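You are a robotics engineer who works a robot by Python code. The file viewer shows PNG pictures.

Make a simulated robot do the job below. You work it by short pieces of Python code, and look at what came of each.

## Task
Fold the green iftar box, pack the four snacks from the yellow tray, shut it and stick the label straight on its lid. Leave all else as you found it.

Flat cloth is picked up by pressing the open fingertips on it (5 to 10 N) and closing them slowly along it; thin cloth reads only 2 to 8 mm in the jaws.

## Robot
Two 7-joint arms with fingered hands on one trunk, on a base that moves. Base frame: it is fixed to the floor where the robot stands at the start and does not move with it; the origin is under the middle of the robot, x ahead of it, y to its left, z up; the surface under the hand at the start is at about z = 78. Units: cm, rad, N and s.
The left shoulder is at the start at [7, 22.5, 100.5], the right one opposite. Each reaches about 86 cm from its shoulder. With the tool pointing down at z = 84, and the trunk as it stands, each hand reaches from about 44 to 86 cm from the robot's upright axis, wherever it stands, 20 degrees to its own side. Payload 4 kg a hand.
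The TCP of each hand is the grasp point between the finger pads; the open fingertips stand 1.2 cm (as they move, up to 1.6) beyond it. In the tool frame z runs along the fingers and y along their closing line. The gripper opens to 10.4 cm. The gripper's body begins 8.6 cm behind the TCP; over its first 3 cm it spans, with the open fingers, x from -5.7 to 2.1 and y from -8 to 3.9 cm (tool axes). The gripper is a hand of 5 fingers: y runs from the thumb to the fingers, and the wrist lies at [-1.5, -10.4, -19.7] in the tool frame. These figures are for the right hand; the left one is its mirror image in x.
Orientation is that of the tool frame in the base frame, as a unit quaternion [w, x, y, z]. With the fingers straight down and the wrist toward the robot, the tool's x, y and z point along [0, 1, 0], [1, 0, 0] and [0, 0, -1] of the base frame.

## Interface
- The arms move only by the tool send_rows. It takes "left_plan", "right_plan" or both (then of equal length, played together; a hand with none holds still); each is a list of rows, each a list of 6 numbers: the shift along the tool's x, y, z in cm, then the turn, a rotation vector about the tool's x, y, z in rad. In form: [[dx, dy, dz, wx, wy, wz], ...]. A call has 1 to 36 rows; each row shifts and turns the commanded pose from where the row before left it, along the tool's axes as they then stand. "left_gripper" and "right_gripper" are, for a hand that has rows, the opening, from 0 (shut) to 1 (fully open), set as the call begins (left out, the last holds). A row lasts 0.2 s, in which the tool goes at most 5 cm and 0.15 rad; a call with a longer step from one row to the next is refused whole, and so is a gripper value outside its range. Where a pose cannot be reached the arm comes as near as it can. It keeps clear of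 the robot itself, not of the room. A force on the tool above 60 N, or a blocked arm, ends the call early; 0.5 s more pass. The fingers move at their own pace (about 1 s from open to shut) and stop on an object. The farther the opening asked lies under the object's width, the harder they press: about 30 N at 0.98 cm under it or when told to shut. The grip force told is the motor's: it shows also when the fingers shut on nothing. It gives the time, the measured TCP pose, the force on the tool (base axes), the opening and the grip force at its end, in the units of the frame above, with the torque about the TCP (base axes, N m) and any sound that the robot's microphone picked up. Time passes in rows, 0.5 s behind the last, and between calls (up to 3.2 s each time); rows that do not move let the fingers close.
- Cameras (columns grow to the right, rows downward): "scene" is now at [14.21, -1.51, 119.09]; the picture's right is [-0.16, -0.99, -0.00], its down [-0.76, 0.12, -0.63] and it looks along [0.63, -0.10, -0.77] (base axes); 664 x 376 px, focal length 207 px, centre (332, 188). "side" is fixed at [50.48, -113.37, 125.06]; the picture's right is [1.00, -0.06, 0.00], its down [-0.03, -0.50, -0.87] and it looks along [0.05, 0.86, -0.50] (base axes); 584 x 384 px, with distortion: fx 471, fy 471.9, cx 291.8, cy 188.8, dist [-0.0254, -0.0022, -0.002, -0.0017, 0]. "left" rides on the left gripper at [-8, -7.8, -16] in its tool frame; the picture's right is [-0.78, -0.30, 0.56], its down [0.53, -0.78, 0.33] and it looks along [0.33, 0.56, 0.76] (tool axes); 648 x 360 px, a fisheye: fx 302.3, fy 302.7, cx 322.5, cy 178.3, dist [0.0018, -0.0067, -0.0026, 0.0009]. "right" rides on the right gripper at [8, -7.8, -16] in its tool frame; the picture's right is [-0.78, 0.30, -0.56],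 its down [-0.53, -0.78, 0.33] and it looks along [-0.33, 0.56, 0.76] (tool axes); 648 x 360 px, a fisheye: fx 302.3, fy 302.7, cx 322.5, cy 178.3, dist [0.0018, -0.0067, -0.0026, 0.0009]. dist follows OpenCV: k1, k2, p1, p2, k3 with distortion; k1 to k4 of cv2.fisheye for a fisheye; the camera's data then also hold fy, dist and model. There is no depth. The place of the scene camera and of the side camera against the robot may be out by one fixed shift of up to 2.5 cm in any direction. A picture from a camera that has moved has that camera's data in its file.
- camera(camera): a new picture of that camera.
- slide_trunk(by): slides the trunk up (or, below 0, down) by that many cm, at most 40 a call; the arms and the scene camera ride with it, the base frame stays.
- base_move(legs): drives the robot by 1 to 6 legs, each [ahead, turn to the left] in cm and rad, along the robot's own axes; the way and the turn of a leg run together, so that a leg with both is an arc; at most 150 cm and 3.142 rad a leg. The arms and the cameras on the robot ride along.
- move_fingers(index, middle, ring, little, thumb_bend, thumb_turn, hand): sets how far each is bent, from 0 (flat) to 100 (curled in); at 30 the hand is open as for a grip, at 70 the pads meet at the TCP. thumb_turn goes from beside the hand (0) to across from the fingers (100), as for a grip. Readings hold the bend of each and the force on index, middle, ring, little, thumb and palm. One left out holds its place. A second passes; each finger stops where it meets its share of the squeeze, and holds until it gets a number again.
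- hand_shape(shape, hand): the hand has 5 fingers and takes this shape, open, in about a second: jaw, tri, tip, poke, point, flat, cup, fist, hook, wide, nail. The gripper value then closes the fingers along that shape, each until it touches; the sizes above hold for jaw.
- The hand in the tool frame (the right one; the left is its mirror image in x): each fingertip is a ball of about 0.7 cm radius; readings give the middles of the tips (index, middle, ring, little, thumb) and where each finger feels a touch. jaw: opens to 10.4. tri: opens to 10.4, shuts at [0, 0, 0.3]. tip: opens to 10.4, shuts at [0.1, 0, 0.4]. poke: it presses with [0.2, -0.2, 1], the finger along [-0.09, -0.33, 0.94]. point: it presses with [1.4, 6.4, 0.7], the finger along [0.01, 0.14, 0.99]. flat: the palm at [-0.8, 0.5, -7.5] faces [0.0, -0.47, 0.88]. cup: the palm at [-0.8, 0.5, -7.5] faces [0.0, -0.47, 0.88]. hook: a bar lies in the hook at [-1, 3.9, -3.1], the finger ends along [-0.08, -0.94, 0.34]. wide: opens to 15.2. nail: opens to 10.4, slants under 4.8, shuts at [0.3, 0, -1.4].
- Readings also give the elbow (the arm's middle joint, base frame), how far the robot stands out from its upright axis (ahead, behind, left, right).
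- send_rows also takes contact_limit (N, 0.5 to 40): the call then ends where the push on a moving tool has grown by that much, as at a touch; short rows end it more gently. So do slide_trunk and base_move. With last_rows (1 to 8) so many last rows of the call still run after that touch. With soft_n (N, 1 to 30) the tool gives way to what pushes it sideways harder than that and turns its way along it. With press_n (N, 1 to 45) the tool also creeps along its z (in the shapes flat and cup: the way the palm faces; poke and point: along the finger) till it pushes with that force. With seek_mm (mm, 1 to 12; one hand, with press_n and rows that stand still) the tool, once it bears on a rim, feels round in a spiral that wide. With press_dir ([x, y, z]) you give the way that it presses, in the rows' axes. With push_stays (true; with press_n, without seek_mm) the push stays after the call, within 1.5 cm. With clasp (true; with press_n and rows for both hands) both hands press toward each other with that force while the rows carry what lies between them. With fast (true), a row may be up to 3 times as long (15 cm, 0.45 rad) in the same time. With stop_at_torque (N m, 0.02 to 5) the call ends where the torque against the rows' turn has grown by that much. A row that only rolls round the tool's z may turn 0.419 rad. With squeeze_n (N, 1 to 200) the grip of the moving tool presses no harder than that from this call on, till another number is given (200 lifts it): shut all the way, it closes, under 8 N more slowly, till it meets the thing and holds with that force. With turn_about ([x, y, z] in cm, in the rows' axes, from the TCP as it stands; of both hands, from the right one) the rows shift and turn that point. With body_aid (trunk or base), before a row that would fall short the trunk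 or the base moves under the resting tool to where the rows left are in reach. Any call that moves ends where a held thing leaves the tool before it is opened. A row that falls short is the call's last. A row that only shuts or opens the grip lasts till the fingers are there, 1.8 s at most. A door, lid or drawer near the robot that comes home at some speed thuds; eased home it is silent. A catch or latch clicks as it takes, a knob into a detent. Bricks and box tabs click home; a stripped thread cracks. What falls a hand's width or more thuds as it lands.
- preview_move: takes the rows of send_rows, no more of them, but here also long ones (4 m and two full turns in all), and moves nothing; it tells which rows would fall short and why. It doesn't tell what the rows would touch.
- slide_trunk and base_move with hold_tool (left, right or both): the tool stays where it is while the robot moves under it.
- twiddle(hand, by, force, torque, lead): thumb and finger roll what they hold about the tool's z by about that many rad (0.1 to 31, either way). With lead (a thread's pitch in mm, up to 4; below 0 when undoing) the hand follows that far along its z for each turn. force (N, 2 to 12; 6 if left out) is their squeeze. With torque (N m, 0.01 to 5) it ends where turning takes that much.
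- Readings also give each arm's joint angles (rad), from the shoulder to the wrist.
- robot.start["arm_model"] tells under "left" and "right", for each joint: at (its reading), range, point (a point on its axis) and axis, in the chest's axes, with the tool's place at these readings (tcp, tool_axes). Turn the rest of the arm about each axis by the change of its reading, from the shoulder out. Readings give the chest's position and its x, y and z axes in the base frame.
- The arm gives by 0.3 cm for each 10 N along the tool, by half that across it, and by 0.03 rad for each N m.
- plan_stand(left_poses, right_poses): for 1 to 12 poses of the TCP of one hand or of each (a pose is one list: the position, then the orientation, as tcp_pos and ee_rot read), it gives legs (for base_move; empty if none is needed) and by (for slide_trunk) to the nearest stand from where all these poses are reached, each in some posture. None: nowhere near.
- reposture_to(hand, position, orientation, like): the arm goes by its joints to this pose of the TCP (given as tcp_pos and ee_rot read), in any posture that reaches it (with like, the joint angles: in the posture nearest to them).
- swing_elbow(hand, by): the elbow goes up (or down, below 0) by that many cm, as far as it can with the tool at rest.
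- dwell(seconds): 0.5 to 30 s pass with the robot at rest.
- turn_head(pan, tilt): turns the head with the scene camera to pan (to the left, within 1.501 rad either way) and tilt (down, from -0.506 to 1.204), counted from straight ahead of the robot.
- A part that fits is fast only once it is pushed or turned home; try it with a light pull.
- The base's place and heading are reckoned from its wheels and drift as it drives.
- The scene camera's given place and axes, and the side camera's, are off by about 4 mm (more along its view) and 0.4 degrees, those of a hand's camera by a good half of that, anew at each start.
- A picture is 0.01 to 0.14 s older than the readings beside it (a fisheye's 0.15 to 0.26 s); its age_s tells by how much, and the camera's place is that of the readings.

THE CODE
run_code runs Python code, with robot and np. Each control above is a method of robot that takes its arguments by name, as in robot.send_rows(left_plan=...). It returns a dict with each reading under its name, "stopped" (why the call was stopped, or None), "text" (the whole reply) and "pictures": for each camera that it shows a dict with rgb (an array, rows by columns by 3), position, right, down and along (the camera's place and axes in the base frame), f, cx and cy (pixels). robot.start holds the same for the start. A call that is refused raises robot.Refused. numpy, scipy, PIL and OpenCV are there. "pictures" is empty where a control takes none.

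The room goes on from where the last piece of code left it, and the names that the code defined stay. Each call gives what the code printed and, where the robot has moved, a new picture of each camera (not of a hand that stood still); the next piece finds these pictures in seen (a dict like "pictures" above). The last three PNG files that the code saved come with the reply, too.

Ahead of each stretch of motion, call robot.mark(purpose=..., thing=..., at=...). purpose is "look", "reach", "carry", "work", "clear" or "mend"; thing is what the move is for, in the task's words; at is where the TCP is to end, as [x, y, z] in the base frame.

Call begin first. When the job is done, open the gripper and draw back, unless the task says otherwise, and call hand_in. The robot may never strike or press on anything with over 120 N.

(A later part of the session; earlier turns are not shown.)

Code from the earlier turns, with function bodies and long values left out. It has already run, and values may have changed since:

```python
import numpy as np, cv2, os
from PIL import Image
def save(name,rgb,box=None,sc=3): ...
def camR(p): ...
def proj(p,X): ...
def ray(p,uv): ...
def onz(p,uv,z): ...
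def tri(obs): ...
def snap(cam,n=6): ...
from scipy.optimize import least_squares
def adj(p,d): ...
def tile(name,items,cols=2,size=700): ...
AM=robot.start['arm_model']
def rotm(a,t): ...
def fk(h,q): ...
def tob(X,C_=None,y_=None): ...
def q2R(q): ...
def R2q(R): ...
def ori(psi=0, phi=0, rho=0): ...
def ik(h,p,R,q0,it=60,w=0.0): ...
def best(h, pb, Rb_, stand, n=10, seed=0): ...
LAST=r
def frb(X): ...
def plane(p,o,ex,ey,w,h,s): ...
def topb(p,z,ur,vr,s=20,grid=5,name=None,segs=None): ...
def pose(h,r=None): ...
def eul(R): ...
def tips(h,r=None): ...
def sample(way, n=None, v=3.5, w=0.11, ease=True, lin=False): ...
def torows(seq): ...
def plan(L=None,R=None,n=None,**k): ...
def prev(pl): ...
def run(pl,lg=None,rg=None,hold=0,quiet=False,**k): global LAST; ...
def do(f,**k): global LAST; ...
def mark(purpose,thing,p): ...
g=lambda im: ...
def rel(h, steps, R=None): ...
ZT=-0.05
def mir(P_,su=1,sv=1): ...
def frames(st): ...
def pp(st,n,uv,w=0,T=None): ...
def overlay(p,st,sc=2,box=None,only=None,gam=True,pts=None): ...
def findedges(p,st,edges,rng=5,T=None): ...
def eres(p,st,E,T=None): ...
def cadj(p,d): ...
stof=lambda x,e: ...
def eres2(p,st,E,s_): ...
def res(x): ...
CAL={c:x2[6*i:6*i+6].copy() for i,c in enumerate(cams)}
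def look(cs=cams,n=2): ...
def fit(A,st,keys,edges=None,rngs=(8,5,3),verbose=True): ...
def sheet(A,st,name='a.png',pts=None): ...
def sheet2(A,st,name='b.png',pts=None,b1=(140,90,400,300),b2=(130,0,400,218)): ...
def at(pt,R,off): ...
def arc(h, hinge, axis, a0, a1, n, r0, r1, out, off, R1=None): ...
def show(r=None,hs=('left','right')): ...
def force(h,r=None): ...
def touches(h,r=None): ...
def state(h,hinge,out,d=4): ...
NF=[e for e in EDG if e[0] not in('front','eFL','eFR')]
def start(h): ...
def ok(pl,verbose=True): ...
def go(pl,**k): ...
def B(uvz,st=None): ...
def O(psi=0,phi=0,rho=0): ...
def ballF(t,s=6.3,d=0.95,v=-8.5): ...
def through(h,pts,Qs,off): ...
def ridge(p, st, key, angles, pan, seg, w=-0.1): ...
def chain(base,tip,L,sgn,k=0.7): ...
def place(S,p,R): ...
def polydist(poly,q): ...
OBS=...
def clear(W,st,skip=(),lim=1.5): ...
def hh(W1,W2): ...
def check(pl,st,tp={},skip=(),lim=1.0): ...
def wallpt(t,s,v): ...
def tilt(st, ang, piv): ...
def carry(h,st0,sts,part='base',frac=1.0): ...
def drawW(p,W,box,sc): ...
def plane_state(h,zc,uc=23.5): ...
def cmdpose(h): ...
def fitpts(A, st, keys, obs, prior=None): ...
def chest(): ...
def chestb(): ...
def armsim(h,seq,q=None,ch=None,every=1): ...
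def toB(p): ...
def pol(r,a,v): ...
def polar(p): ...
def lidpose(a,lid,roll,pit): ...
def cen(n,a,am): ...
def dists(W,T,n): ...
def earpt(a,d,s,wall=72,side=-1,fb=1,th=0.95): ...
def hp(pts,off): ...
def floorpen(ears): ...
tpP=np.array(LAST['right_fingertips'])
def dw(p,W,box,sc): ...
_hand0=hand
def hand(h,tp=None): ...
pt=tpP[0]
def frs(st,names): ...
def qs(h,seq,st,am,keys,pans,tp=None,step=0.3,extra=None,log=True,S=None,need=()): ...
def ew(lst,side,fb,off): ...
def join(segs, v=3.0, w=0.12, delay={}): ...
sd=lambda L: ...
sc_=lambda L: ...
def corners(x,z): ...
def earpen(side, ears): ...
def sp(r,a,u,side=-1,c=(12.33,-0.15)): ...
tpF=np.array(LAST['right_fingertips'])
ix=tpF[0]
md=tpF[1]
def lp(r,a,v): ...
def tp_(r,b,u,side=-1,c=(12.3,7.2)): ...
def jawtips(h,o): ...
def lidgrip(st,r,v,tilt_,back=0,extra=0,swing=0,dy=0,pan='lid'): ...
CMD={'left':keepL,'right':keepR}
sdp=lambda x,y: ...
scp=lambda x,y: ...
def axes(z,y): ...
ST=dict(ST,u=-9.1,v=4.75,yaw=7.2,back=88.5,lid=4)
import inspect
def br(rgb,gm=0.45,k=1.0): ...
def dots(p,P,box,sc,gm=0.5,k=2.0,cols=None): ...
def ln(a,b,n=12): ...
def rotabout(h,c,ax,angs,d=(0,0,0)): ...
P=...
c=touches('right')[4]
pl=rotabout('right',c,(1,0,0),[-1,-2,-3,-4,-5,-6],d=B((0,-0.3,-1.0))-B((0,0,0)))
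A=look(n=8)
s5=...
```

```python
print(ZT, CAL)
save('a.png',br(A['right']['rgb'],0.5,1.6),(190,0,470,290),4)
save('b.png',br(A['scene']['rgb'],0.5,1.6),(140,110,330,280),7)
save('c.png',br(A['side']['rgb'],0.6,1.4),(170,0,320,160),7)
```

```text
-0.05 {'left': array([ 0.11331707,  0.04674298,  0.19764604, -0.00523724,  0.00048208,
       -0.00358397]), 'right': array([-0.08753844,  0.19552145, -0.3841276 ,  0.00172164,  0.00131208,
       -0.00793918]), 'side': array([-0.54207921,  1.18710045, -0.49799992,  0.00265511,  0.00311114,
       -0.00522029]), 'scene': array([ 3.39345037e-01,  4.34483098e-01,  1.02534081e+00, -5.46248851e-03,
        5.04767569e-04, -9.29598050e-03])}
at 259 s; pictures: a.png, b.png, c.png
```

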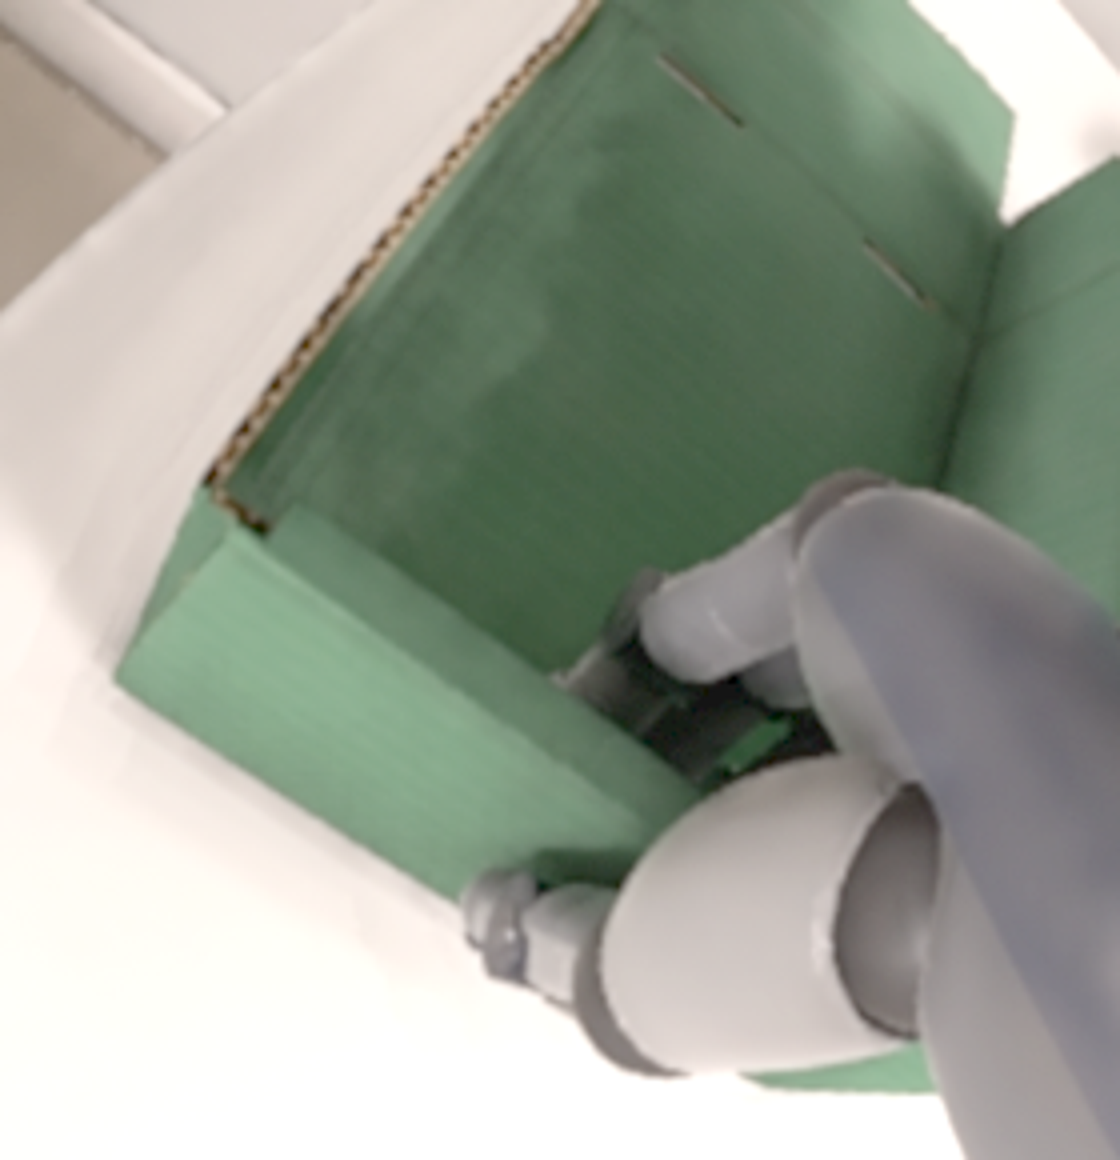

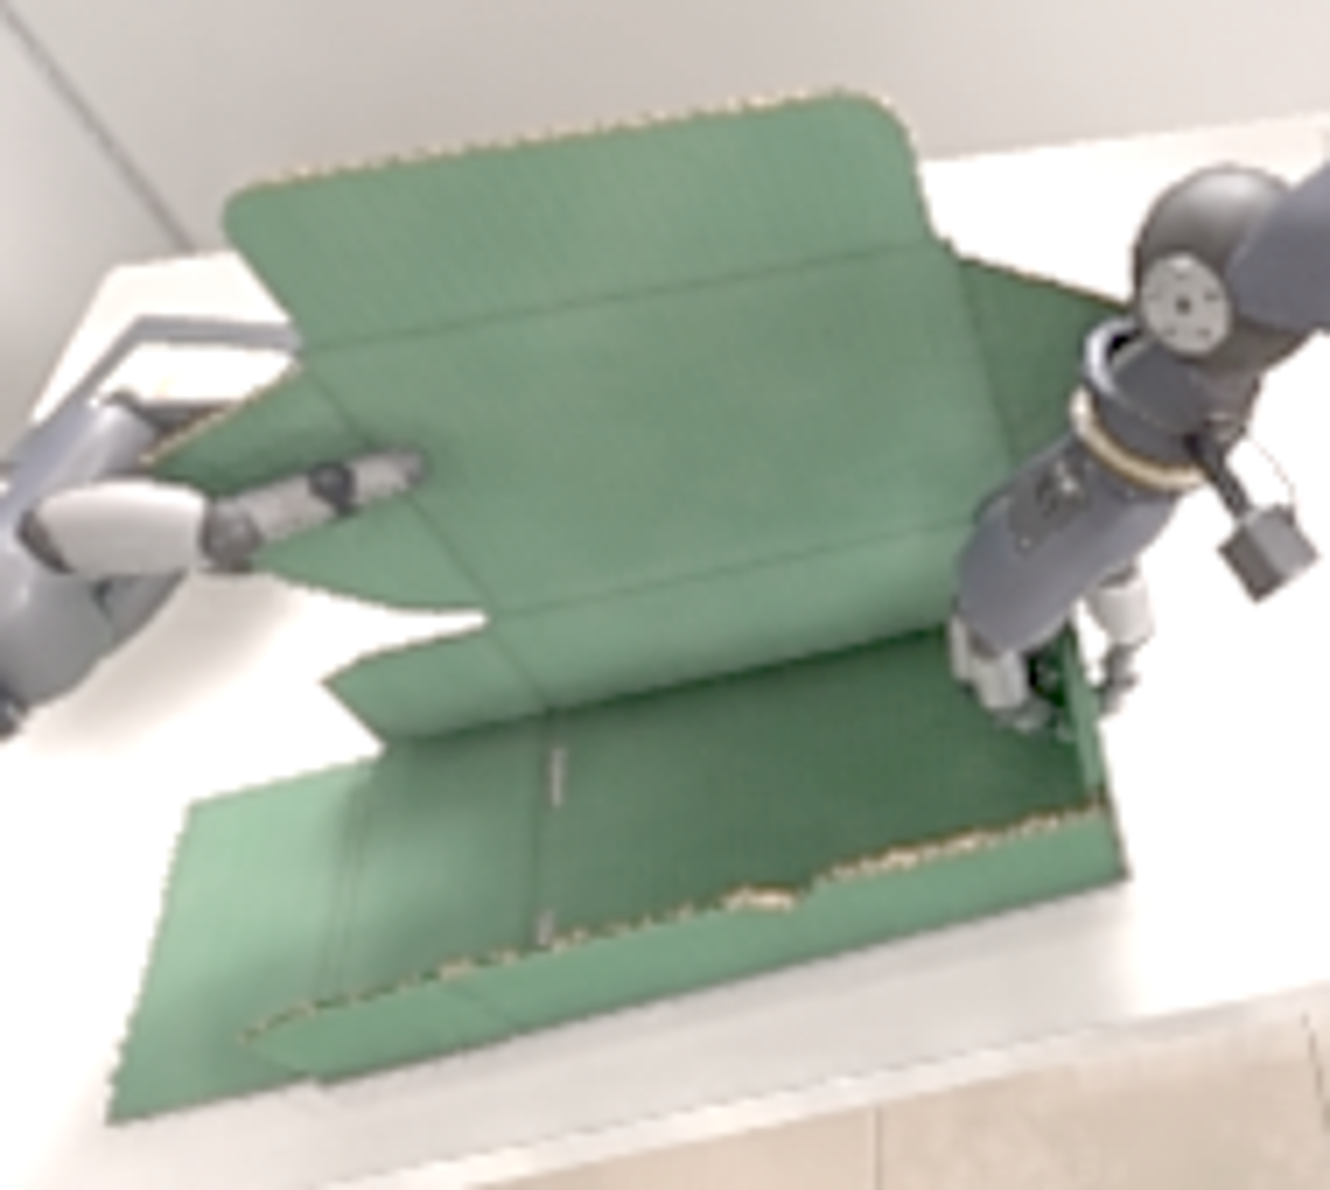

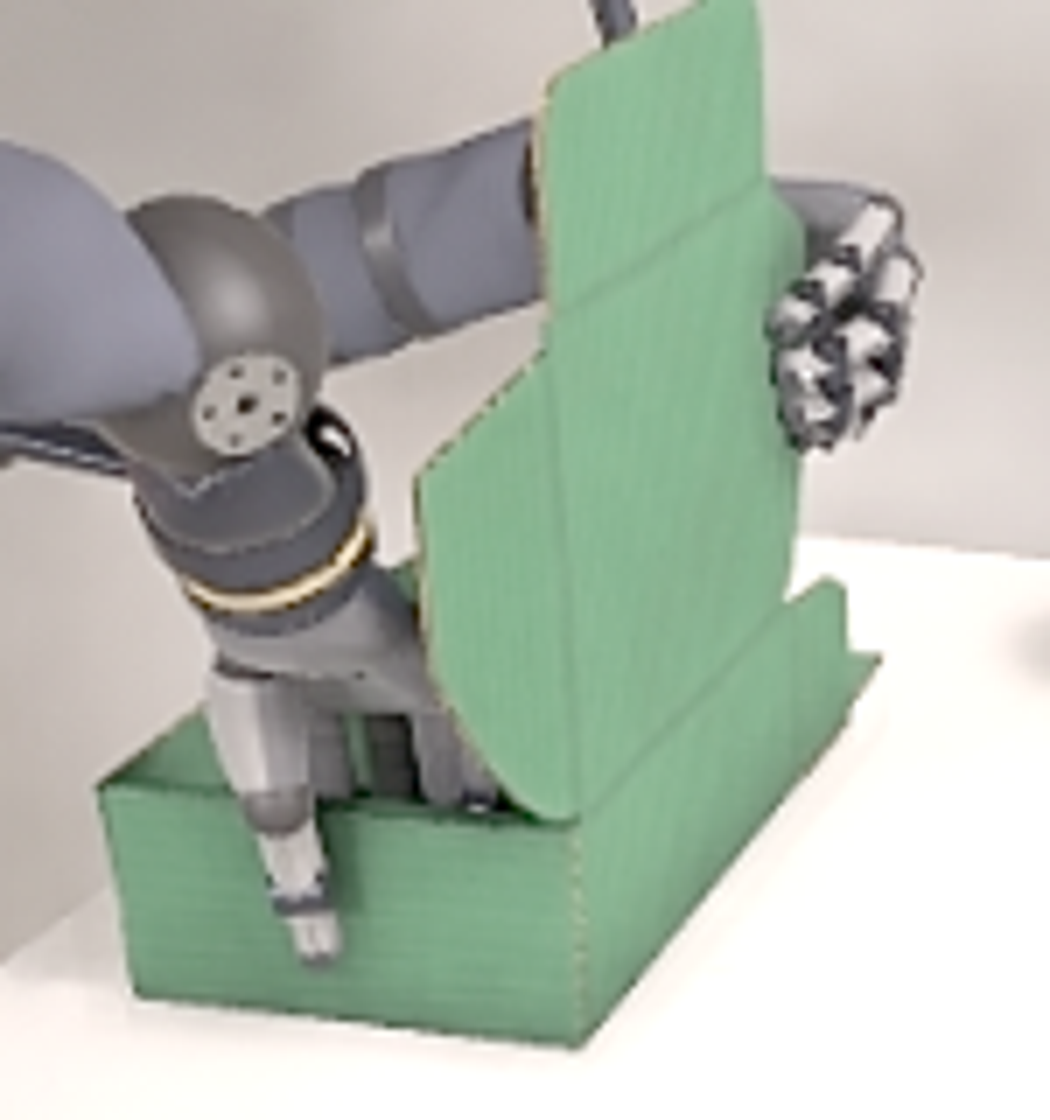

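```python
def fitp(A,st,keys,obs,verbose=True):
    v0=np.array([st.get(k,0.) for k in keys],float)
    def f(v):
        s_=dict(st,**dict(zip(keys,v))); T=frames(s_)
        return np.concatenate([proj(A[c],frb(pp(s_,n,q[:2],w=(q[2] if len(q)>2 else 0),T=T)))[0]-px for c,n,q,px in obs]+[(v-v0)/40])
    so=least_squares(f,v0,loss='soft_l1'); s_=dict(st,**dict(zip(keys,so.x)))
    if verbose: print({k:round(float(s_[k]),2) for k in keys},'res',so.fun[:2*len(obs)].reshape(-1,2).round(1).tolist())
    return s_
def zp(box,sc): return lambda x,y:np.array([box[0]+x/sc-0.5,box[1]+y/sc-0.5])
a=zp((190,0),4); b=zp((140,110),7); c=zp((170,0),7); d=zp((205,105),11)
obs=[('side','outR',(-7.96,-12.33,-.22),c(137,997)),('side','outR',(7.96,-12.33,-.22),c(580,1048)),('side','outR',(7.96,-19.66,-.22),c(575,822)),('side','front',(-15.24,-12.08,-.22),c(98,788)),('side','inL',(7.28,27.45),c(880,657)),
('scene','outR',(-7.96,-12.33,-.22),b(1128,877)),('scene','inL',(-7.28,27.45),b(108,1120)),('scene','inL',(7.28,27.45),b(192,803)),('scene','base',(7.85,12.2),b(548,708)),('scene','back',(15.27,12.08),b(487,617)),('scene','eFL',(-13.35,19.46,-.1),b(240,1040)),('scene','eBL',(13.35,19.46),b(322,682)),
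('right','outR',(-7.96,-12.33,-.22),d(155,710)),('right','inL',(7.28,27.45),a(1014,115)),('right','base',(7.85,12.2),a(975,340)),('right','base',(-4.17,11.7),a(701,91)),('right','base',(4.17,11.7),a(898,273)),('right','front',(-15.24,-12.08,-.22),d(392,180)),('right','outR',(-7.96,-19.66,-.22),d(462,305)),('right','topR',(-7.55,-20.42,-.22),d(645,232)),('right','topR',(-7.58,-19.66,-.22),d(560,330))]
s6=fitp(A,dict(ST,front=83,outR=88,topR=80,inR=100),['u','v','yaw','back','front','outR','topR'],obs)
def cor(p,st,box,sc,only):
    return overlay(p,st,sc=sc,box=box,only=only)
Image.fromarray(cor(A['right'],s6,(205,105,305,195),11,['front','outR','topR','eFR'])).save('a.png')
sheet2(A,s6,b1=(140,110,330,280),b2=(170,0,330,160))
```

```text
{'u': -9.42, 'v': 4.78, 'yaw': 6.3, 'back': 83.63, 'front': 86.32, 'outR': 89.75, 'topR': 104.38} res [[-1.4, 0.5], [-0.7, 0.8], [-1.7, 2.7], [-1.2, 0.2], [0.1, -0.1], [2.1, 1.7], [-0.9, 3.1], [-0.8, 1.7], [0.6, 2.2], [-0.4, -0.3], [0.6, 2.5], [-0.1, 0.3], [-2.0, 0.8], [0.9, -0.7], [1.2, 0.9], [0.7, -0.1], [0.9, 0.6], [0.9, -0.7], [0.6, 0.9], [-0.5, -0.7], [0.5, 0.0]]
at 259 s; pictures: a.png, b.png
```

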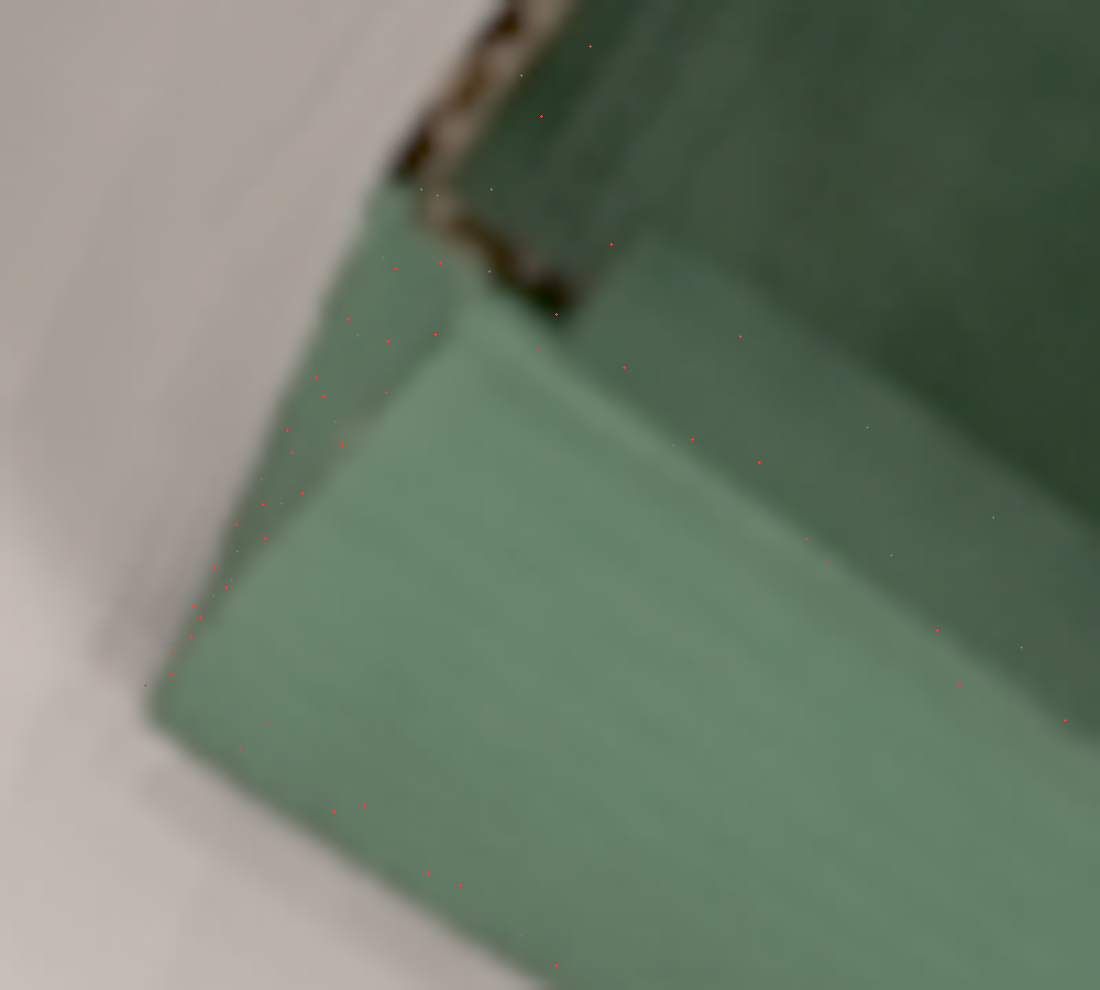

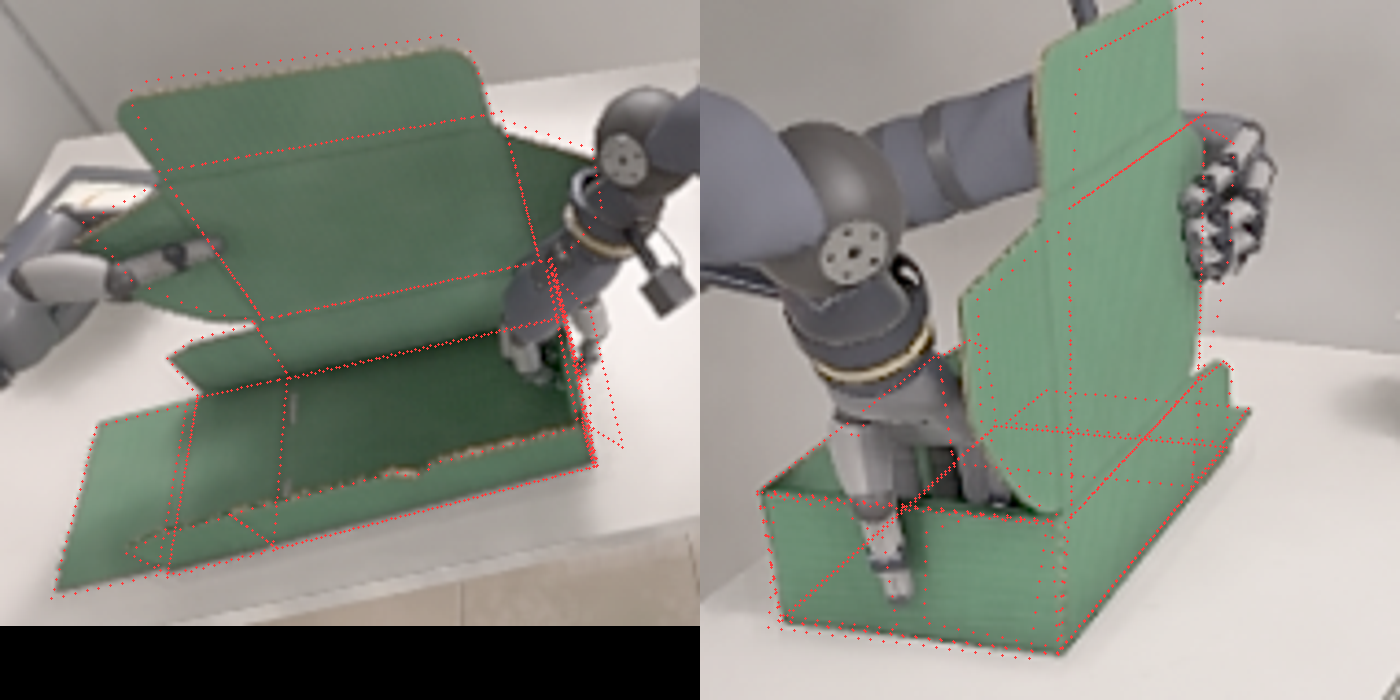

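```python
ST.update(u=-9.3,v=4.8,yaw=6.6,front=86,back=88.5,lid=4,outR=90,topR=88,inR=93,eBR=90,eFR=90)
pl=rel('right',[(0,0,0)]*6)
mark('work','right inner wall of the box',pl['right'][-1][0])
r=go(pl,rg=0,squeeze_n=9)
print('tips box',[toB(t).round(2).tolist() for t in tips('right')]); show(hs=['left'])
A=look(n=8)
Image.fromarray(dots(A['left'],[],(330,290,420,360),12,0.5,4)).save('a.png')
save('c.png',br(A['right']['rgb'],0.5,2.0),(205,105,305,195),11)
```

```text
t: 261.1 | heard: click, click
right p [-8.25 -8.29  2.44] eul [97.4 -9.  -0.3] F [-1.5  2.9 14.2] w 1.33 ff [5.2, 3.2, 1.5, 0.1, 5.9, 0.0] q [1.48, 0.27, -1.91, 1.36, 1.92, -0.81, -0.79] el [-20. -40.  35.]
   tips [[-8.99, -6.34, 1.85], [-7.44, -6.13, 1.71], [-5.79, -5.86, 2.18], [-4.39, -5.76, 3.4], [-8.34, -8.2, 2.32]] touch {0: [-8.89, -6.72, 1.76], 1: [-7.34, -6.72, 1.73], 2: [-5.6, -6.47, 2.09], 4: [-8.51, -7.71, 2.37]}
tips box [[-0.97, -11.1, 1.85], [0.59, -11.07, 1.71], [2.26, -11.0, 2.18], [3.66, -11.06, 3.4], [-0.54, -13.03, 2.32]]
t: 261.1 | heard: click, click
left p [-2.59 16.45 17.01] eul [-10.7  23.7 -78.8] F [1.4 2.3 6.9] w 0.0 ff [16.6, 5.7, 2.5, 4.8, 28.1, 0.0] q [0.15, 0.45, 0.26, 1.66, 1.62, -0.98, 0.31] el [-46.  27.  10.]
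   tips [[-2.23, 16.06, 17.55], [-2.16, 16.34, 15.9], [-2.14, 17.04, 14.18], [-2.59, 18.49, 13.12], [-3.29, 16.07, 16.96]] touch {0: [-2.59, 16.0, 17.47], 1: [-2.51, 16.31, 15.98], 2: [-2.77, 16.97, 14.28], 3: [-3.03, 18.45, 13.19], 4: [-2.98, 16.06, 16.96]}
at 261 s; pictures: scene, right, side, a.png, c.png
```

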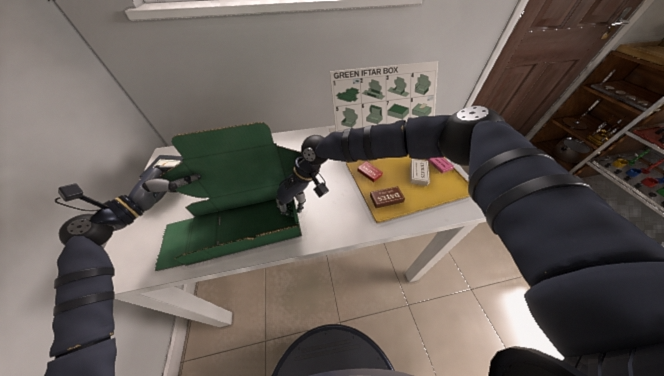

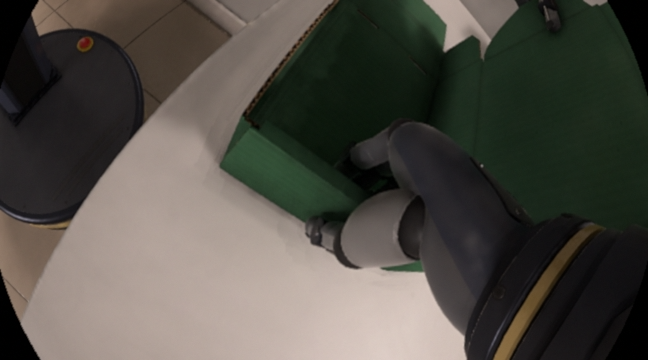

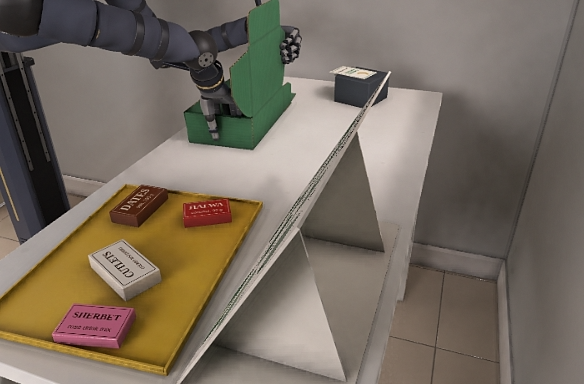

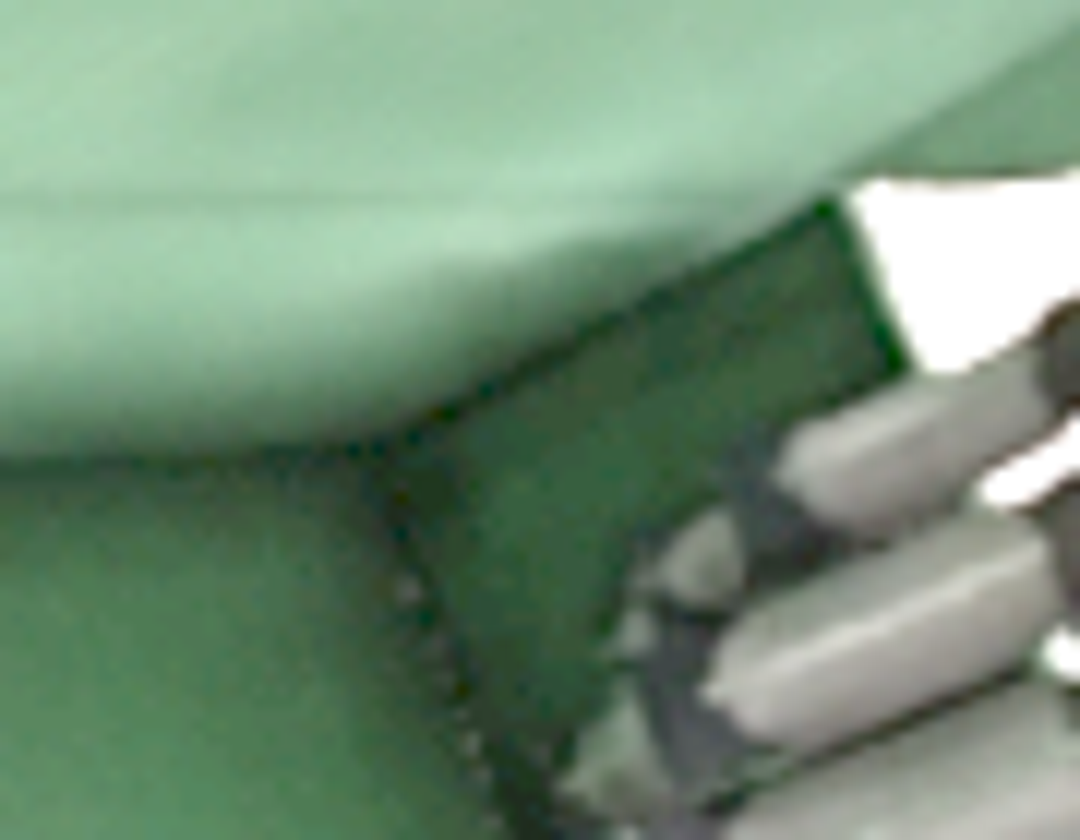

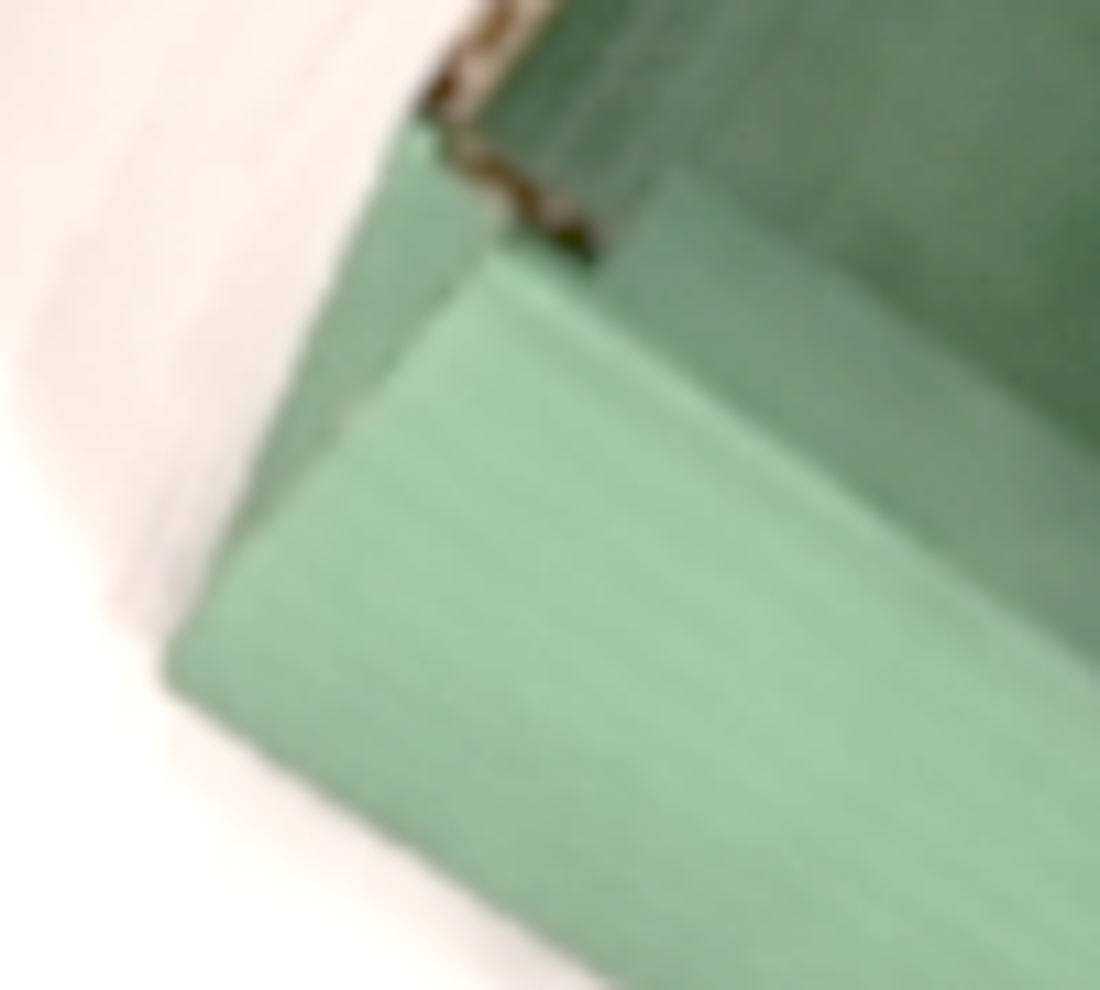

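```python
import types
G=dict(globals())
print([k for k,v in G.items() if isinstance(v,types.FunctionType)])
for k,v in G.items():
    if isinstance(v,list) and len(v) and isinstance(v[0],tuple) and not k.startswith('_'):
        try:
            if isinstance(v[0][1],np.ndarray) and v[0][1].shape==(3,3): print(k,'POSES',[(toB(p).round(1).tolist(),eul(Q).round(0).tolist()) for p,Q in v][:14])
            else: print(k,str([tuple(round(float(x),1) if np.isscalar(x) and not isinstance(x,str) else x for x in t) for t in v])[:700])
        except Exception as e: print(k,'?',len(v))
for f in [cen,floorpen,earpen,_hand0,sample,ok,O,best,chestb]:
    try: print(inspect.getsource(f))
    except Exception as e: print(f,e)
print(tpF,tpP,ix,md,pt,AM['left']['range'],AM['right']['range'],OBS)
```

```text
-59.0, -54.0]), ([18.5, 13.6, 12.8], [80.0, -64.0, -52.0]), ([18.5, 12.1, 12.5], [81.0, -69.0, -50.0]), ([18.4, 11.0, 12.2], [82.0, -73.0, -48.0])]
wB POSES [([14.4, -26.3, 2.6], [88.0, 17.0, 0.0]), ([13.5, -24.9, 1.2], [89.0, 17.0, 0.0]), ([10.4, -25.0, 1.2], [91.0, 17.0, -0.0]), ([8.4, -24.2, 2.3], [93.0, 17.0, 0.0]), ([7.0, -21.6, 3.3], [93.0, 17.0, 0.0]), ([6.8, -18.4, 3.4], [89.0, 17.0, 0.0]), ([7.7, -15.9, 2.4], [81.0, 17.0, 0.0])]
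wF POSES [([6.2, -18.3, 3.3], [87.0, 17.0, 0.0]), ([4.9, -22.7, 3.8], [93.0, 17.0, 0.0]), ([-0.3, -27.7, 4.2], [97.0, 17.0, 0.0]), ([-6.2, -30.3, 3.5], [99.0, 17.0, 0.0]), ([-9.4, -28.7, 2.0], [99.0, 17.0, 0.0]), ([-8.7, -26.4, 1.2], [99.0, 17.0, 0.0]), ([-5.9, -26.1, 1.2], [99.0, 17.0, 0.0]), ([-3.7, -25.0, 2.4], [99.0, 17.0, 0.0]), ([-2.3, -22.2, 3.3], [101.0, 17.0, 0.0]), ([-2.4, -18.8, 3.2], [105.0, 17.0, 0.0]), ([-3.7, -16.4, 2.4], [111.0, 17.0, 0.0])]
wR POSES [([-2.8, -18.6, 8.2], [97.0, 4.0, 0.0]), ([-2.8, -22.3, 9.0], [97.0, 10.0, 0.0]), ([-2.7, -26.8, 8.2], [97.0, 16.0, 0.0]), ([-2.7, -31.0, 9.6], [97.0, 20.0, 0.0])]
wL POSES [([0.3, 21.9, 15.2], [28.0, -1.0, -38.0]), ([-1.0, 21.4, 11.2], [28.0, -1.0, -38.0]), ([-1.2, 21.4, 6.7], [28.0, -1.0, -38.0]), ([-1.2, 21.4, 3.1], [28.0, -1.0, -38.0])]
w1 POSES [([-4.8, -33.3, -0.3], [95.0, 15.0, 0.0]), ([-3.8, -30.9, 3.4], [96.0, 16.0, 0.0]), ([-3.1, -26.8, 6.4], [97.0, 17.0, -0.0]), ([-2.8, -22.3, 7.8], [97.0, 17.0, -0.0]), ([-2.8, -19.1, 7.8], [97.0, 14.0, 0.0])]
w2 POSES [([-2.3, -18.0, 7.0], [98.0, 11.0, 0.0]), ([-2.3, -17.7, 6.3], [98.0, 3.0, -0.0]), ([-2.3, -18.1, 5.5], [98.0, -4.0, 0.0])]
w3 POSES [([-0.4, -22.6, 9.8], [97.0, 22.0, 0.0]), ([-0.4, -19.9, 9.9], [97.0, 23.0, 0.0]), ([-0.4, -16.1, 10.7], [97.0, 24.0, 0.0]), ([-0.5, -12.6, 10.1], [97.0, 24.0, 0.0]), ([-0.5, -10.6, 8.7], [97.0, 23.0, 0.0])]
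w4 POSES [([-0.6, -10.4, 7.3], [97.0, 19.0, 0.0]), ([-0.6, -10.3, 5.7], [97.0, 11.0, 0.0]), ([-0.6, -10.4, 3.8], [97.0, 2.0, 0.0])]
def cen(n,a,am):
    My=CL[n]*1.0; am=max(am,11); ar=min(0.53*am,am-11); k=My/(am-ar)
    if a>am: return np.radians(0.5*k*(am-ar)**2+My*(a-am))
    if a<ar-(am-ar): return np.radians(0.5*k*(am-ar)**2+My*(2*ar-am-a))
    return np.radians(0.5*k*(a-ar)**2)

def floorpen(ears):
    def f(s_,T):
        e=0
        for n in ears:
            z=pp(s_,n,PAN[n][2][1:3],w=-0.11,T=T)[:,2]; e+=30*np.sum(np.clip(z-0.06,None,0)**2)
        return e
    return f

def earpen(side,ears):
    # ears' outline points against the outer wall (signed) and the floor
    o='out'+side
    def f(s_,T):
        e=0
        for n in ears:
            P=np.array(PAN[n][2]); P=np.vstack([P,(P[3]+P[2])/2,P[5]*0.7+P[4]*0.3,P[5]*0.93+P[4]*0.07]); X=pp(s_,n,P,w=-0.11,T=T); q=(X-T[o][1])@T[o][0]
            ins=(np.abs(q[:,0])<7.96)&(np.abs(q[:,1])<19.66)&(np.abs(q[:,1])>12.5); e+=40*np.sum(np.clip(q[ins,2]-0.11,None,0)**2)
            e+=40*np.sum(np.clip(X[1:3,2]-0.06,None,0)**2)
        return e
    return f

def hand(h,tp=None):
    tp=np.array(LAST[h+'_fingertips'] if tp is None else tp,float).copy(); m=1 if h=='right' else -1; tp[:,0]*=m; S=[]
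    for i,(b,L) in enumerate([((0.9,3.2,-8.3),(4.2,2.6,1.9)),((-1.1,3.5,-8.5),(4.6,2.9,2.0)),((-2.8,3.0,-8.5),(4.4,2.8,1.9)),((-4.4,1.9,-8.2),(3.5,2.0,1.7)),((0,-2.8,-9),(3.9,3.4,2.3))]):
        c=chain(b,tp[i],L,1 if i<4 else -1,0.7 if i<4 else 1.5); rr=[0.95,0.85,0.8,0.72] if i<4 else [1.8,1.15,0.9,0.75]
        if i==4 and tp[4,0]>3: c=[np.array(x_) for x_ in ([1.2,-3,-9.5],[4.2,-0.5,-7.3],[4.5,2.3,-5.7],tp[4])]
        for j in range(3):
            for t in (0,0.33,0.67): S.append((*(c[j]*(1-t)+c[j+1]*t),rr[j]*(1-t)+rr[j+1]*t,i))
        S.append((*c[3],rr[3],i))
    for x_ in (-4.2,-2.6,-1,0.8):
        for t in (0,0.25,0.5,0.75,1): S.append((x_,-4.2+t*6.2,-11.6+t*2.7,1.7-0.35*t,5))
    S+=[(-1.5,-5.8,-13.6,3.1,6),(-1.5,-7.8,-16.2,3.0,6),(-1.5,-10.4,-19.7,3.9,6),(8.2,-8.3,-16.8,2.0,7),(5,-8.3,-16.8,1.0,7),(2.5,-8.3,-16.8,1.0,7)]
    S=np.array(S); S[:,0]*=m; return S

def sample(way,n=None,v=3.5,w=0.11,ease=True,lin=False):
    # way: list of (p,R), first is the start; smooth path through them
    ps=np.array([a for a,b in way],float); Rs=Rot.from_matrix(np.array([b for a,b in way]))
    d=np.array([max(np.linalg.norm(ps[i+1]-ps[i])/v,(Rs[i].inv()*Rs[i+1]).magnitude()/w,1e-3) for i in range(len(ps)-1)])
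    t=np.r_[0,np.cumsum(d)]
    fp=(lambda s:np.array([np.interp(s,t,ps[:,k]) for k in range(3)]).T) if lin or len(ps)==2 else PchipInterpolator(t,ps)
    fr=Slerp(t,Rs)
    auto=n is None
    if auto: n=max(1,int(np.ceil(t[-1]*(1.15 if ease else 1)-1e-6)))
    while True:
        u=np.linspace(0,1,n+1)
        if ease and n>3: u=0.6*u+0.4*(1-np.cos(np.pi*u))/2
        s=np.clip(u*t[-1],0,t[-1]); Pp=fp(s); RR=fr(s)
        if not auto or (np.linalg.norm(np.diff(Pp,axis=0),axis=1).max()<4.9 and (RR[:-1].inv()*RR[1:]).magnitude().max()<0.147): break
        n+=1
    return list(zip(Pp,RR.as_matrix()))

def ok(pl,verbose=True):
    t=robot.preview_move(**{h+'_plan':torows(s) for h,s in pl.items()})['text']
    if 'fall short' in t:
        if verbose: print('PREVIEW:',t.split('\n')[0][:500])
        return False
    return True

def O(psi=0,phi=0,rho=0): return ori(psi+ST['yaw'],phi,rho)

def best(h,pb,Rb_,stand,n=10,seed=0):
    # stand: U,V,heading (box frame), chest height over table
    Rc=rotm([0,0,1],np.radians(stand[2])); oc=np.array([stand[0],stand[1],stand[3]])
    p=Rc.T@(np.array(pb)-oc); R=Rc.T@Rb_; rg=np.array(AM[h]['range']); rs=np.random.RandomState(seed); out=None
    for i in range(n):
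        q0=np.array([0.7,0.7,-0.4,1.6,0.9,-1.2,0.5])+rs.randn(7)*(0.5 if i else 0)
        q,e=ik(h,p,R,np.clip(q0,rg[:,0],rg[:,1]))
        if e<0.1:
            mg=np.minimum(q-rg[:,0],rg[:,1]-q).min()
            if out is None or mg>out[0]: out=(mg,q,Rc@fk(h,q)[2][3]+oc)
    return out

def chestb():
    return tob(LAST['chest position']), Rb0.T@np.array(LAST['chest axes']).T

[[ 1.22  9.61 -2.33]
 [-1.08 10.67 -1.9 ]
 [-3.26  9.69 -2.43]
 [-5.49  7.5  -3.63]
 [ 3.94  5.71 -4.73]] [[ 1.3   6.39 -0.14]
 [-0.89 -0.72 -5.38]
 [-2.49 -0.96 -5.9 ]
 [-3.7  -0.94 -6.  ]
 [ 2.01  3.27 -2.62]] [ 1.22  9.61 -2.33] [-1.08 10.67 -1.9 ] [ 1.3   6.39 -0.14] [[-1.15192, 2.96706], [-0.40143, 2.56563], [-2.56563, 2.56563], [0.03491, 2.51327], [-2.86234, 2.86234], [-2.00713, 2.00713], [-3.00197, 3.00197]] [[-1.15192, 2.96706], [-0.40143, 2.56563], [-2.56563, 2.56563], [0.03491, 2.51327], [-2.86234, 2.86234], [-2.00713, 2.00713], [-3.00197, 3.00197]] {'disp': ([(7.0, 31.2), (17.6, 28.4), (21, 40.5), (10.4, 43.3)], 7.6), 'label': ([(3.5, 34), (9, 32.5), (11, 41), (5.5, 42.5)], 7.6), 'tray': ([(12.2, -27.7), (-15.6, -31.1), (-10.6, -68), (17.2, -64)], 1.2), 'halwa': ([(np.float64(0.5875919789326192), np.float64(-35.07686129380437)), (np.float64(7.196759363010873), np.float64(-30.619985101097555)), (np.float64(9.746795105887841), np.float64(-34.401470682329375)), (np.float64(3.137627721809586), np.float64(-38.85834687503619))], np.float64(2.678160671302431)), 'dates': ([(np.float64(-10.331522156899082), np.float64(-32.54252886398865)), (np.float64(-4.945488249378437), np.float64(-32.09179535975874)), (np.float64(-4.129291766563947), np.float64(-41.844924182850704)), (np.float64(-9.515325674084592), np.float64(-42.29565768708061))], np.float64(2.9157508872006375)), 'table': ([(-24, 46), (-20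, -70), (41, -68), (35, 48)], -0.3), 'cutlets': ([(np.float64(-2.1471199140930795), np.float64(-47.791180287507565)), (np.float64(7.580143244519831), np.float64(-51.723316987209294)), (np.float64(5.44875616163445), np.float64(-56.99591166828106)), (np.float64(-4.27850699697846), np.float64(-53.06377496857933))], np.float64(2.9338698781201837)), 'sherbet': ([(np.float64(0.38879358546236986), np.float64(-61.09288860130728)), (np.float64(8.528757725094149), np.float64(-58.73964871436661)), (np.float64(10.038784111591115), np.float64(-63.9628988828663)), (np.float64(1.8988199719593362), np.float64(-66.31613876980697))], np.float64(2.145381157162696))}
at 261 s; pictures: none, as the robot has not moved
```

```python
print(CMD['left'],pose('left')[0], cmdpose('left')[0], cmdpose('right')[0])
sts=[dict(ST,lid=ST['lid']-a,back=ST['back']-a*0.08) for a in (8,16,24,32)]
cl=carry('left',ST,sts,'lid',frac=0.85)['left']
cl=[(p+np.array([0,0,0.3*min(1,i)]),Q) for i,(p,Q) in enumerate(cl)]
pR,QR=pose('right'); c=(tips('right')[4]+tips('right')[0])/2
D=rotm(B((1,0,0))-B((0,0,0)),np.radians(7))
wR=[(D@(pR-c)+c+np.array([0,0.05,0.05]),D@QR)]
pl=plan(L=cl[1:],R=wR,n=6)
prev(pl)
for p,Q in pl['left']: print(p.round(1),eul(Q).round(0))
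check(pl,[dict(ST,lid=4-32*t) for t in np.linspace(0,1,7)[1:]],skip=('lid','flL','outR','inR','topR','eFR','eBR'),lim=2)
q=armsim('left',pl['left'],every=3)
```

```text
(array([-2.40726735, 16.44983385, 16.69522758]), array([[-0.00415593,  0.98394115,  0.17844481],
       [ 0.19006377,  0.17597075, -0.96587269],
       [-0.98176295,  0.02990179, -0.18774289]])) [-2.59228673 16.454777   17.01      ] [-2.47920227 16.31610313 16.58626917] [-8.23891792 -8.54153003  1.78851491]
6 rows; every row is in reach
left fingertips at the last pose, as now bent (base frame): [[59.9, 2.3, 94.1], [59.3, 2.6, 92.7], [58.8, 3.6, 91.2], [58.5, 5.2, 90.3], [58.8, 2.7, 94.1]]
right fingertips at the last pose, as now bent (base frame): [[38.4, -13.2, 80.4], [39.9, -13.7, 80.3], [41.5, -14.2, 80.7], [42.8, -14.8, 81.9], [38.2, -15.2, 80.7]]
[-2.4 16.4 16.7] [  1.   9. -79.]
[-1.6 16.5 16.8] [ 20. -10. -79.]
[-0.6 16.7 16.9] [ 42. -32. -77.]
[ 0.6 16.8 16.5] [ 57. -48. -73.]
[ 1.7 16.9 16.1] [ 67. -58. -68.]
[ 2.6 17.  15.7] [ 72. -64. -63.]
[ 3.3 17.1 15.3] [ 75. -67. -60.]
1 {'r': {'base': (0.5, 'middle'), 'flR': (1.0, 'palm'), 'table': (0.8, 'middle')}} 
2 {'r': {'base': (0.7, 'middle'), 'flR': (1.4, 'palm'), 'table': (0.9, 'middle')}} 
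3 {'r': {'base': (0.8, 'middle'), 'flR': (2.0, 'palm'), 'table': (1.1, 'middle')}} 
4 {'r': {'base': (1.0, 'middle'), 'table': (1.2, 'middle')}} 
5 {'r': {'base': (1.1, 'middle'), 'table': (1.4, 'middle')}} 
6 {'r': {'base': (1.2, 'middle'), 'table': (1.5, 'middle')}} 
0 [0.18, 0.48, 0.23, 1.62, 1.63, -1.02, 0.34] err 0.0 sw 47.0 el [-45.  27.  10.] wr [-16.  34.  19.]
3 [0.32, 0.57, 0.11, 1.52, 1.53, -1.09, 0.64] err 0.0 sw 49.2 el [-42.  30.  13.] wr [-12.  34.  21.]
6 [0.49, 0.6, -0.02, 1.34, 1.48, -1.2, 0.84] err 0.0 sw 52.6 el [-38.  30.  15.] wr [-8. 35. 23.]
at 261 s; pictures: scene, side
```

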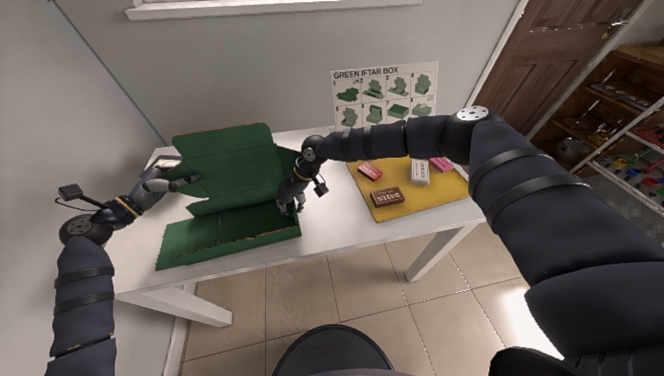

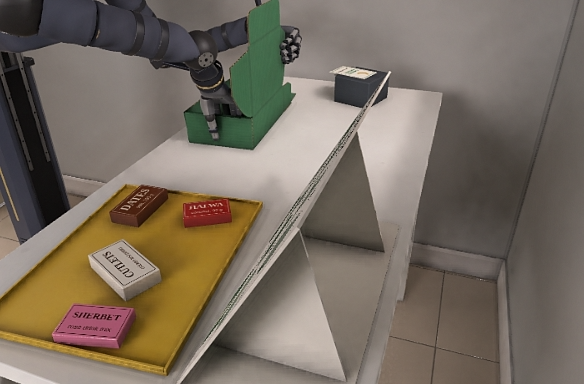

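```python
print(CMD['right'][0])
CMD['right']=(cmdpose('right')[0],CMD['right'][1])
wR=[(D@(pR-c)+c+np.array([0,0.0,-0.1]),D@QR)]
pl=plan(L=cl[1:],R=wR,n=6)
mark('work','lid of the box',pl['left'][-1][0])
r=go(pl)
```

```text
[-8.29583954 -8.4772931   1.82331915]
t: 262.7
left p [ 3.18 17.03 15.6 ] eul [ 74.8 -65.3 -62.1] F [ 0.1 -1.3  3.3] w 0.0 ff [15.8, 5.2, 2.3, 3.3, 28.3, 0.0] q [0.45, 0.59, 0.02, 1.4, 1.46, -1.16, 0.84] el [-39.  30.  15.]
   tips [[3.74, 16.76, 15.82], [3.02, 16.82, 14.42], [2.16, 17.55, 13.09], [1.0, 18.95, 12.22], [2.44, 16.56, 15.87]] touch {0: [3.47, 16.62, 16.13], 1: [2.53, 16.81, 14.58], 2: [1.68, 17.3, 13.37], 3: [0.81, 18.75, 12.44], 4: [2.91, 16.65, 15.68]}
right p [-8.19 -8.24  2.36] eul [97.3 -2.6 -0.6] F [ 1.2 -0.1  3.3] w 1.26 ff [3.1, 2.1, 0.8, 0.7, 6.1, 0.0] q [1.42, 0.34, -1.84, 1.38, 1.96, -0.77, -0.89] el [-21. -42.  33.]
   tips [[-8.92, -6.38, 1.95], [-7.39, -6.02, 1.87], [-5.73, -5.8, 2.36], [-4.24, -5.7, 3.56], [-8.36, -8.28, 2.29]] touch {0: [-8.82, -6.89, 2.06], 1: [-7.28, -6.59, 1.95], 2: [-5.61, -6.4, 2.35], 3: [-4.18, -6.13, 3.5], 4: [-8.38, -7.62, 2.26]}
at 263 s; pictures: scene, right, left, side
```

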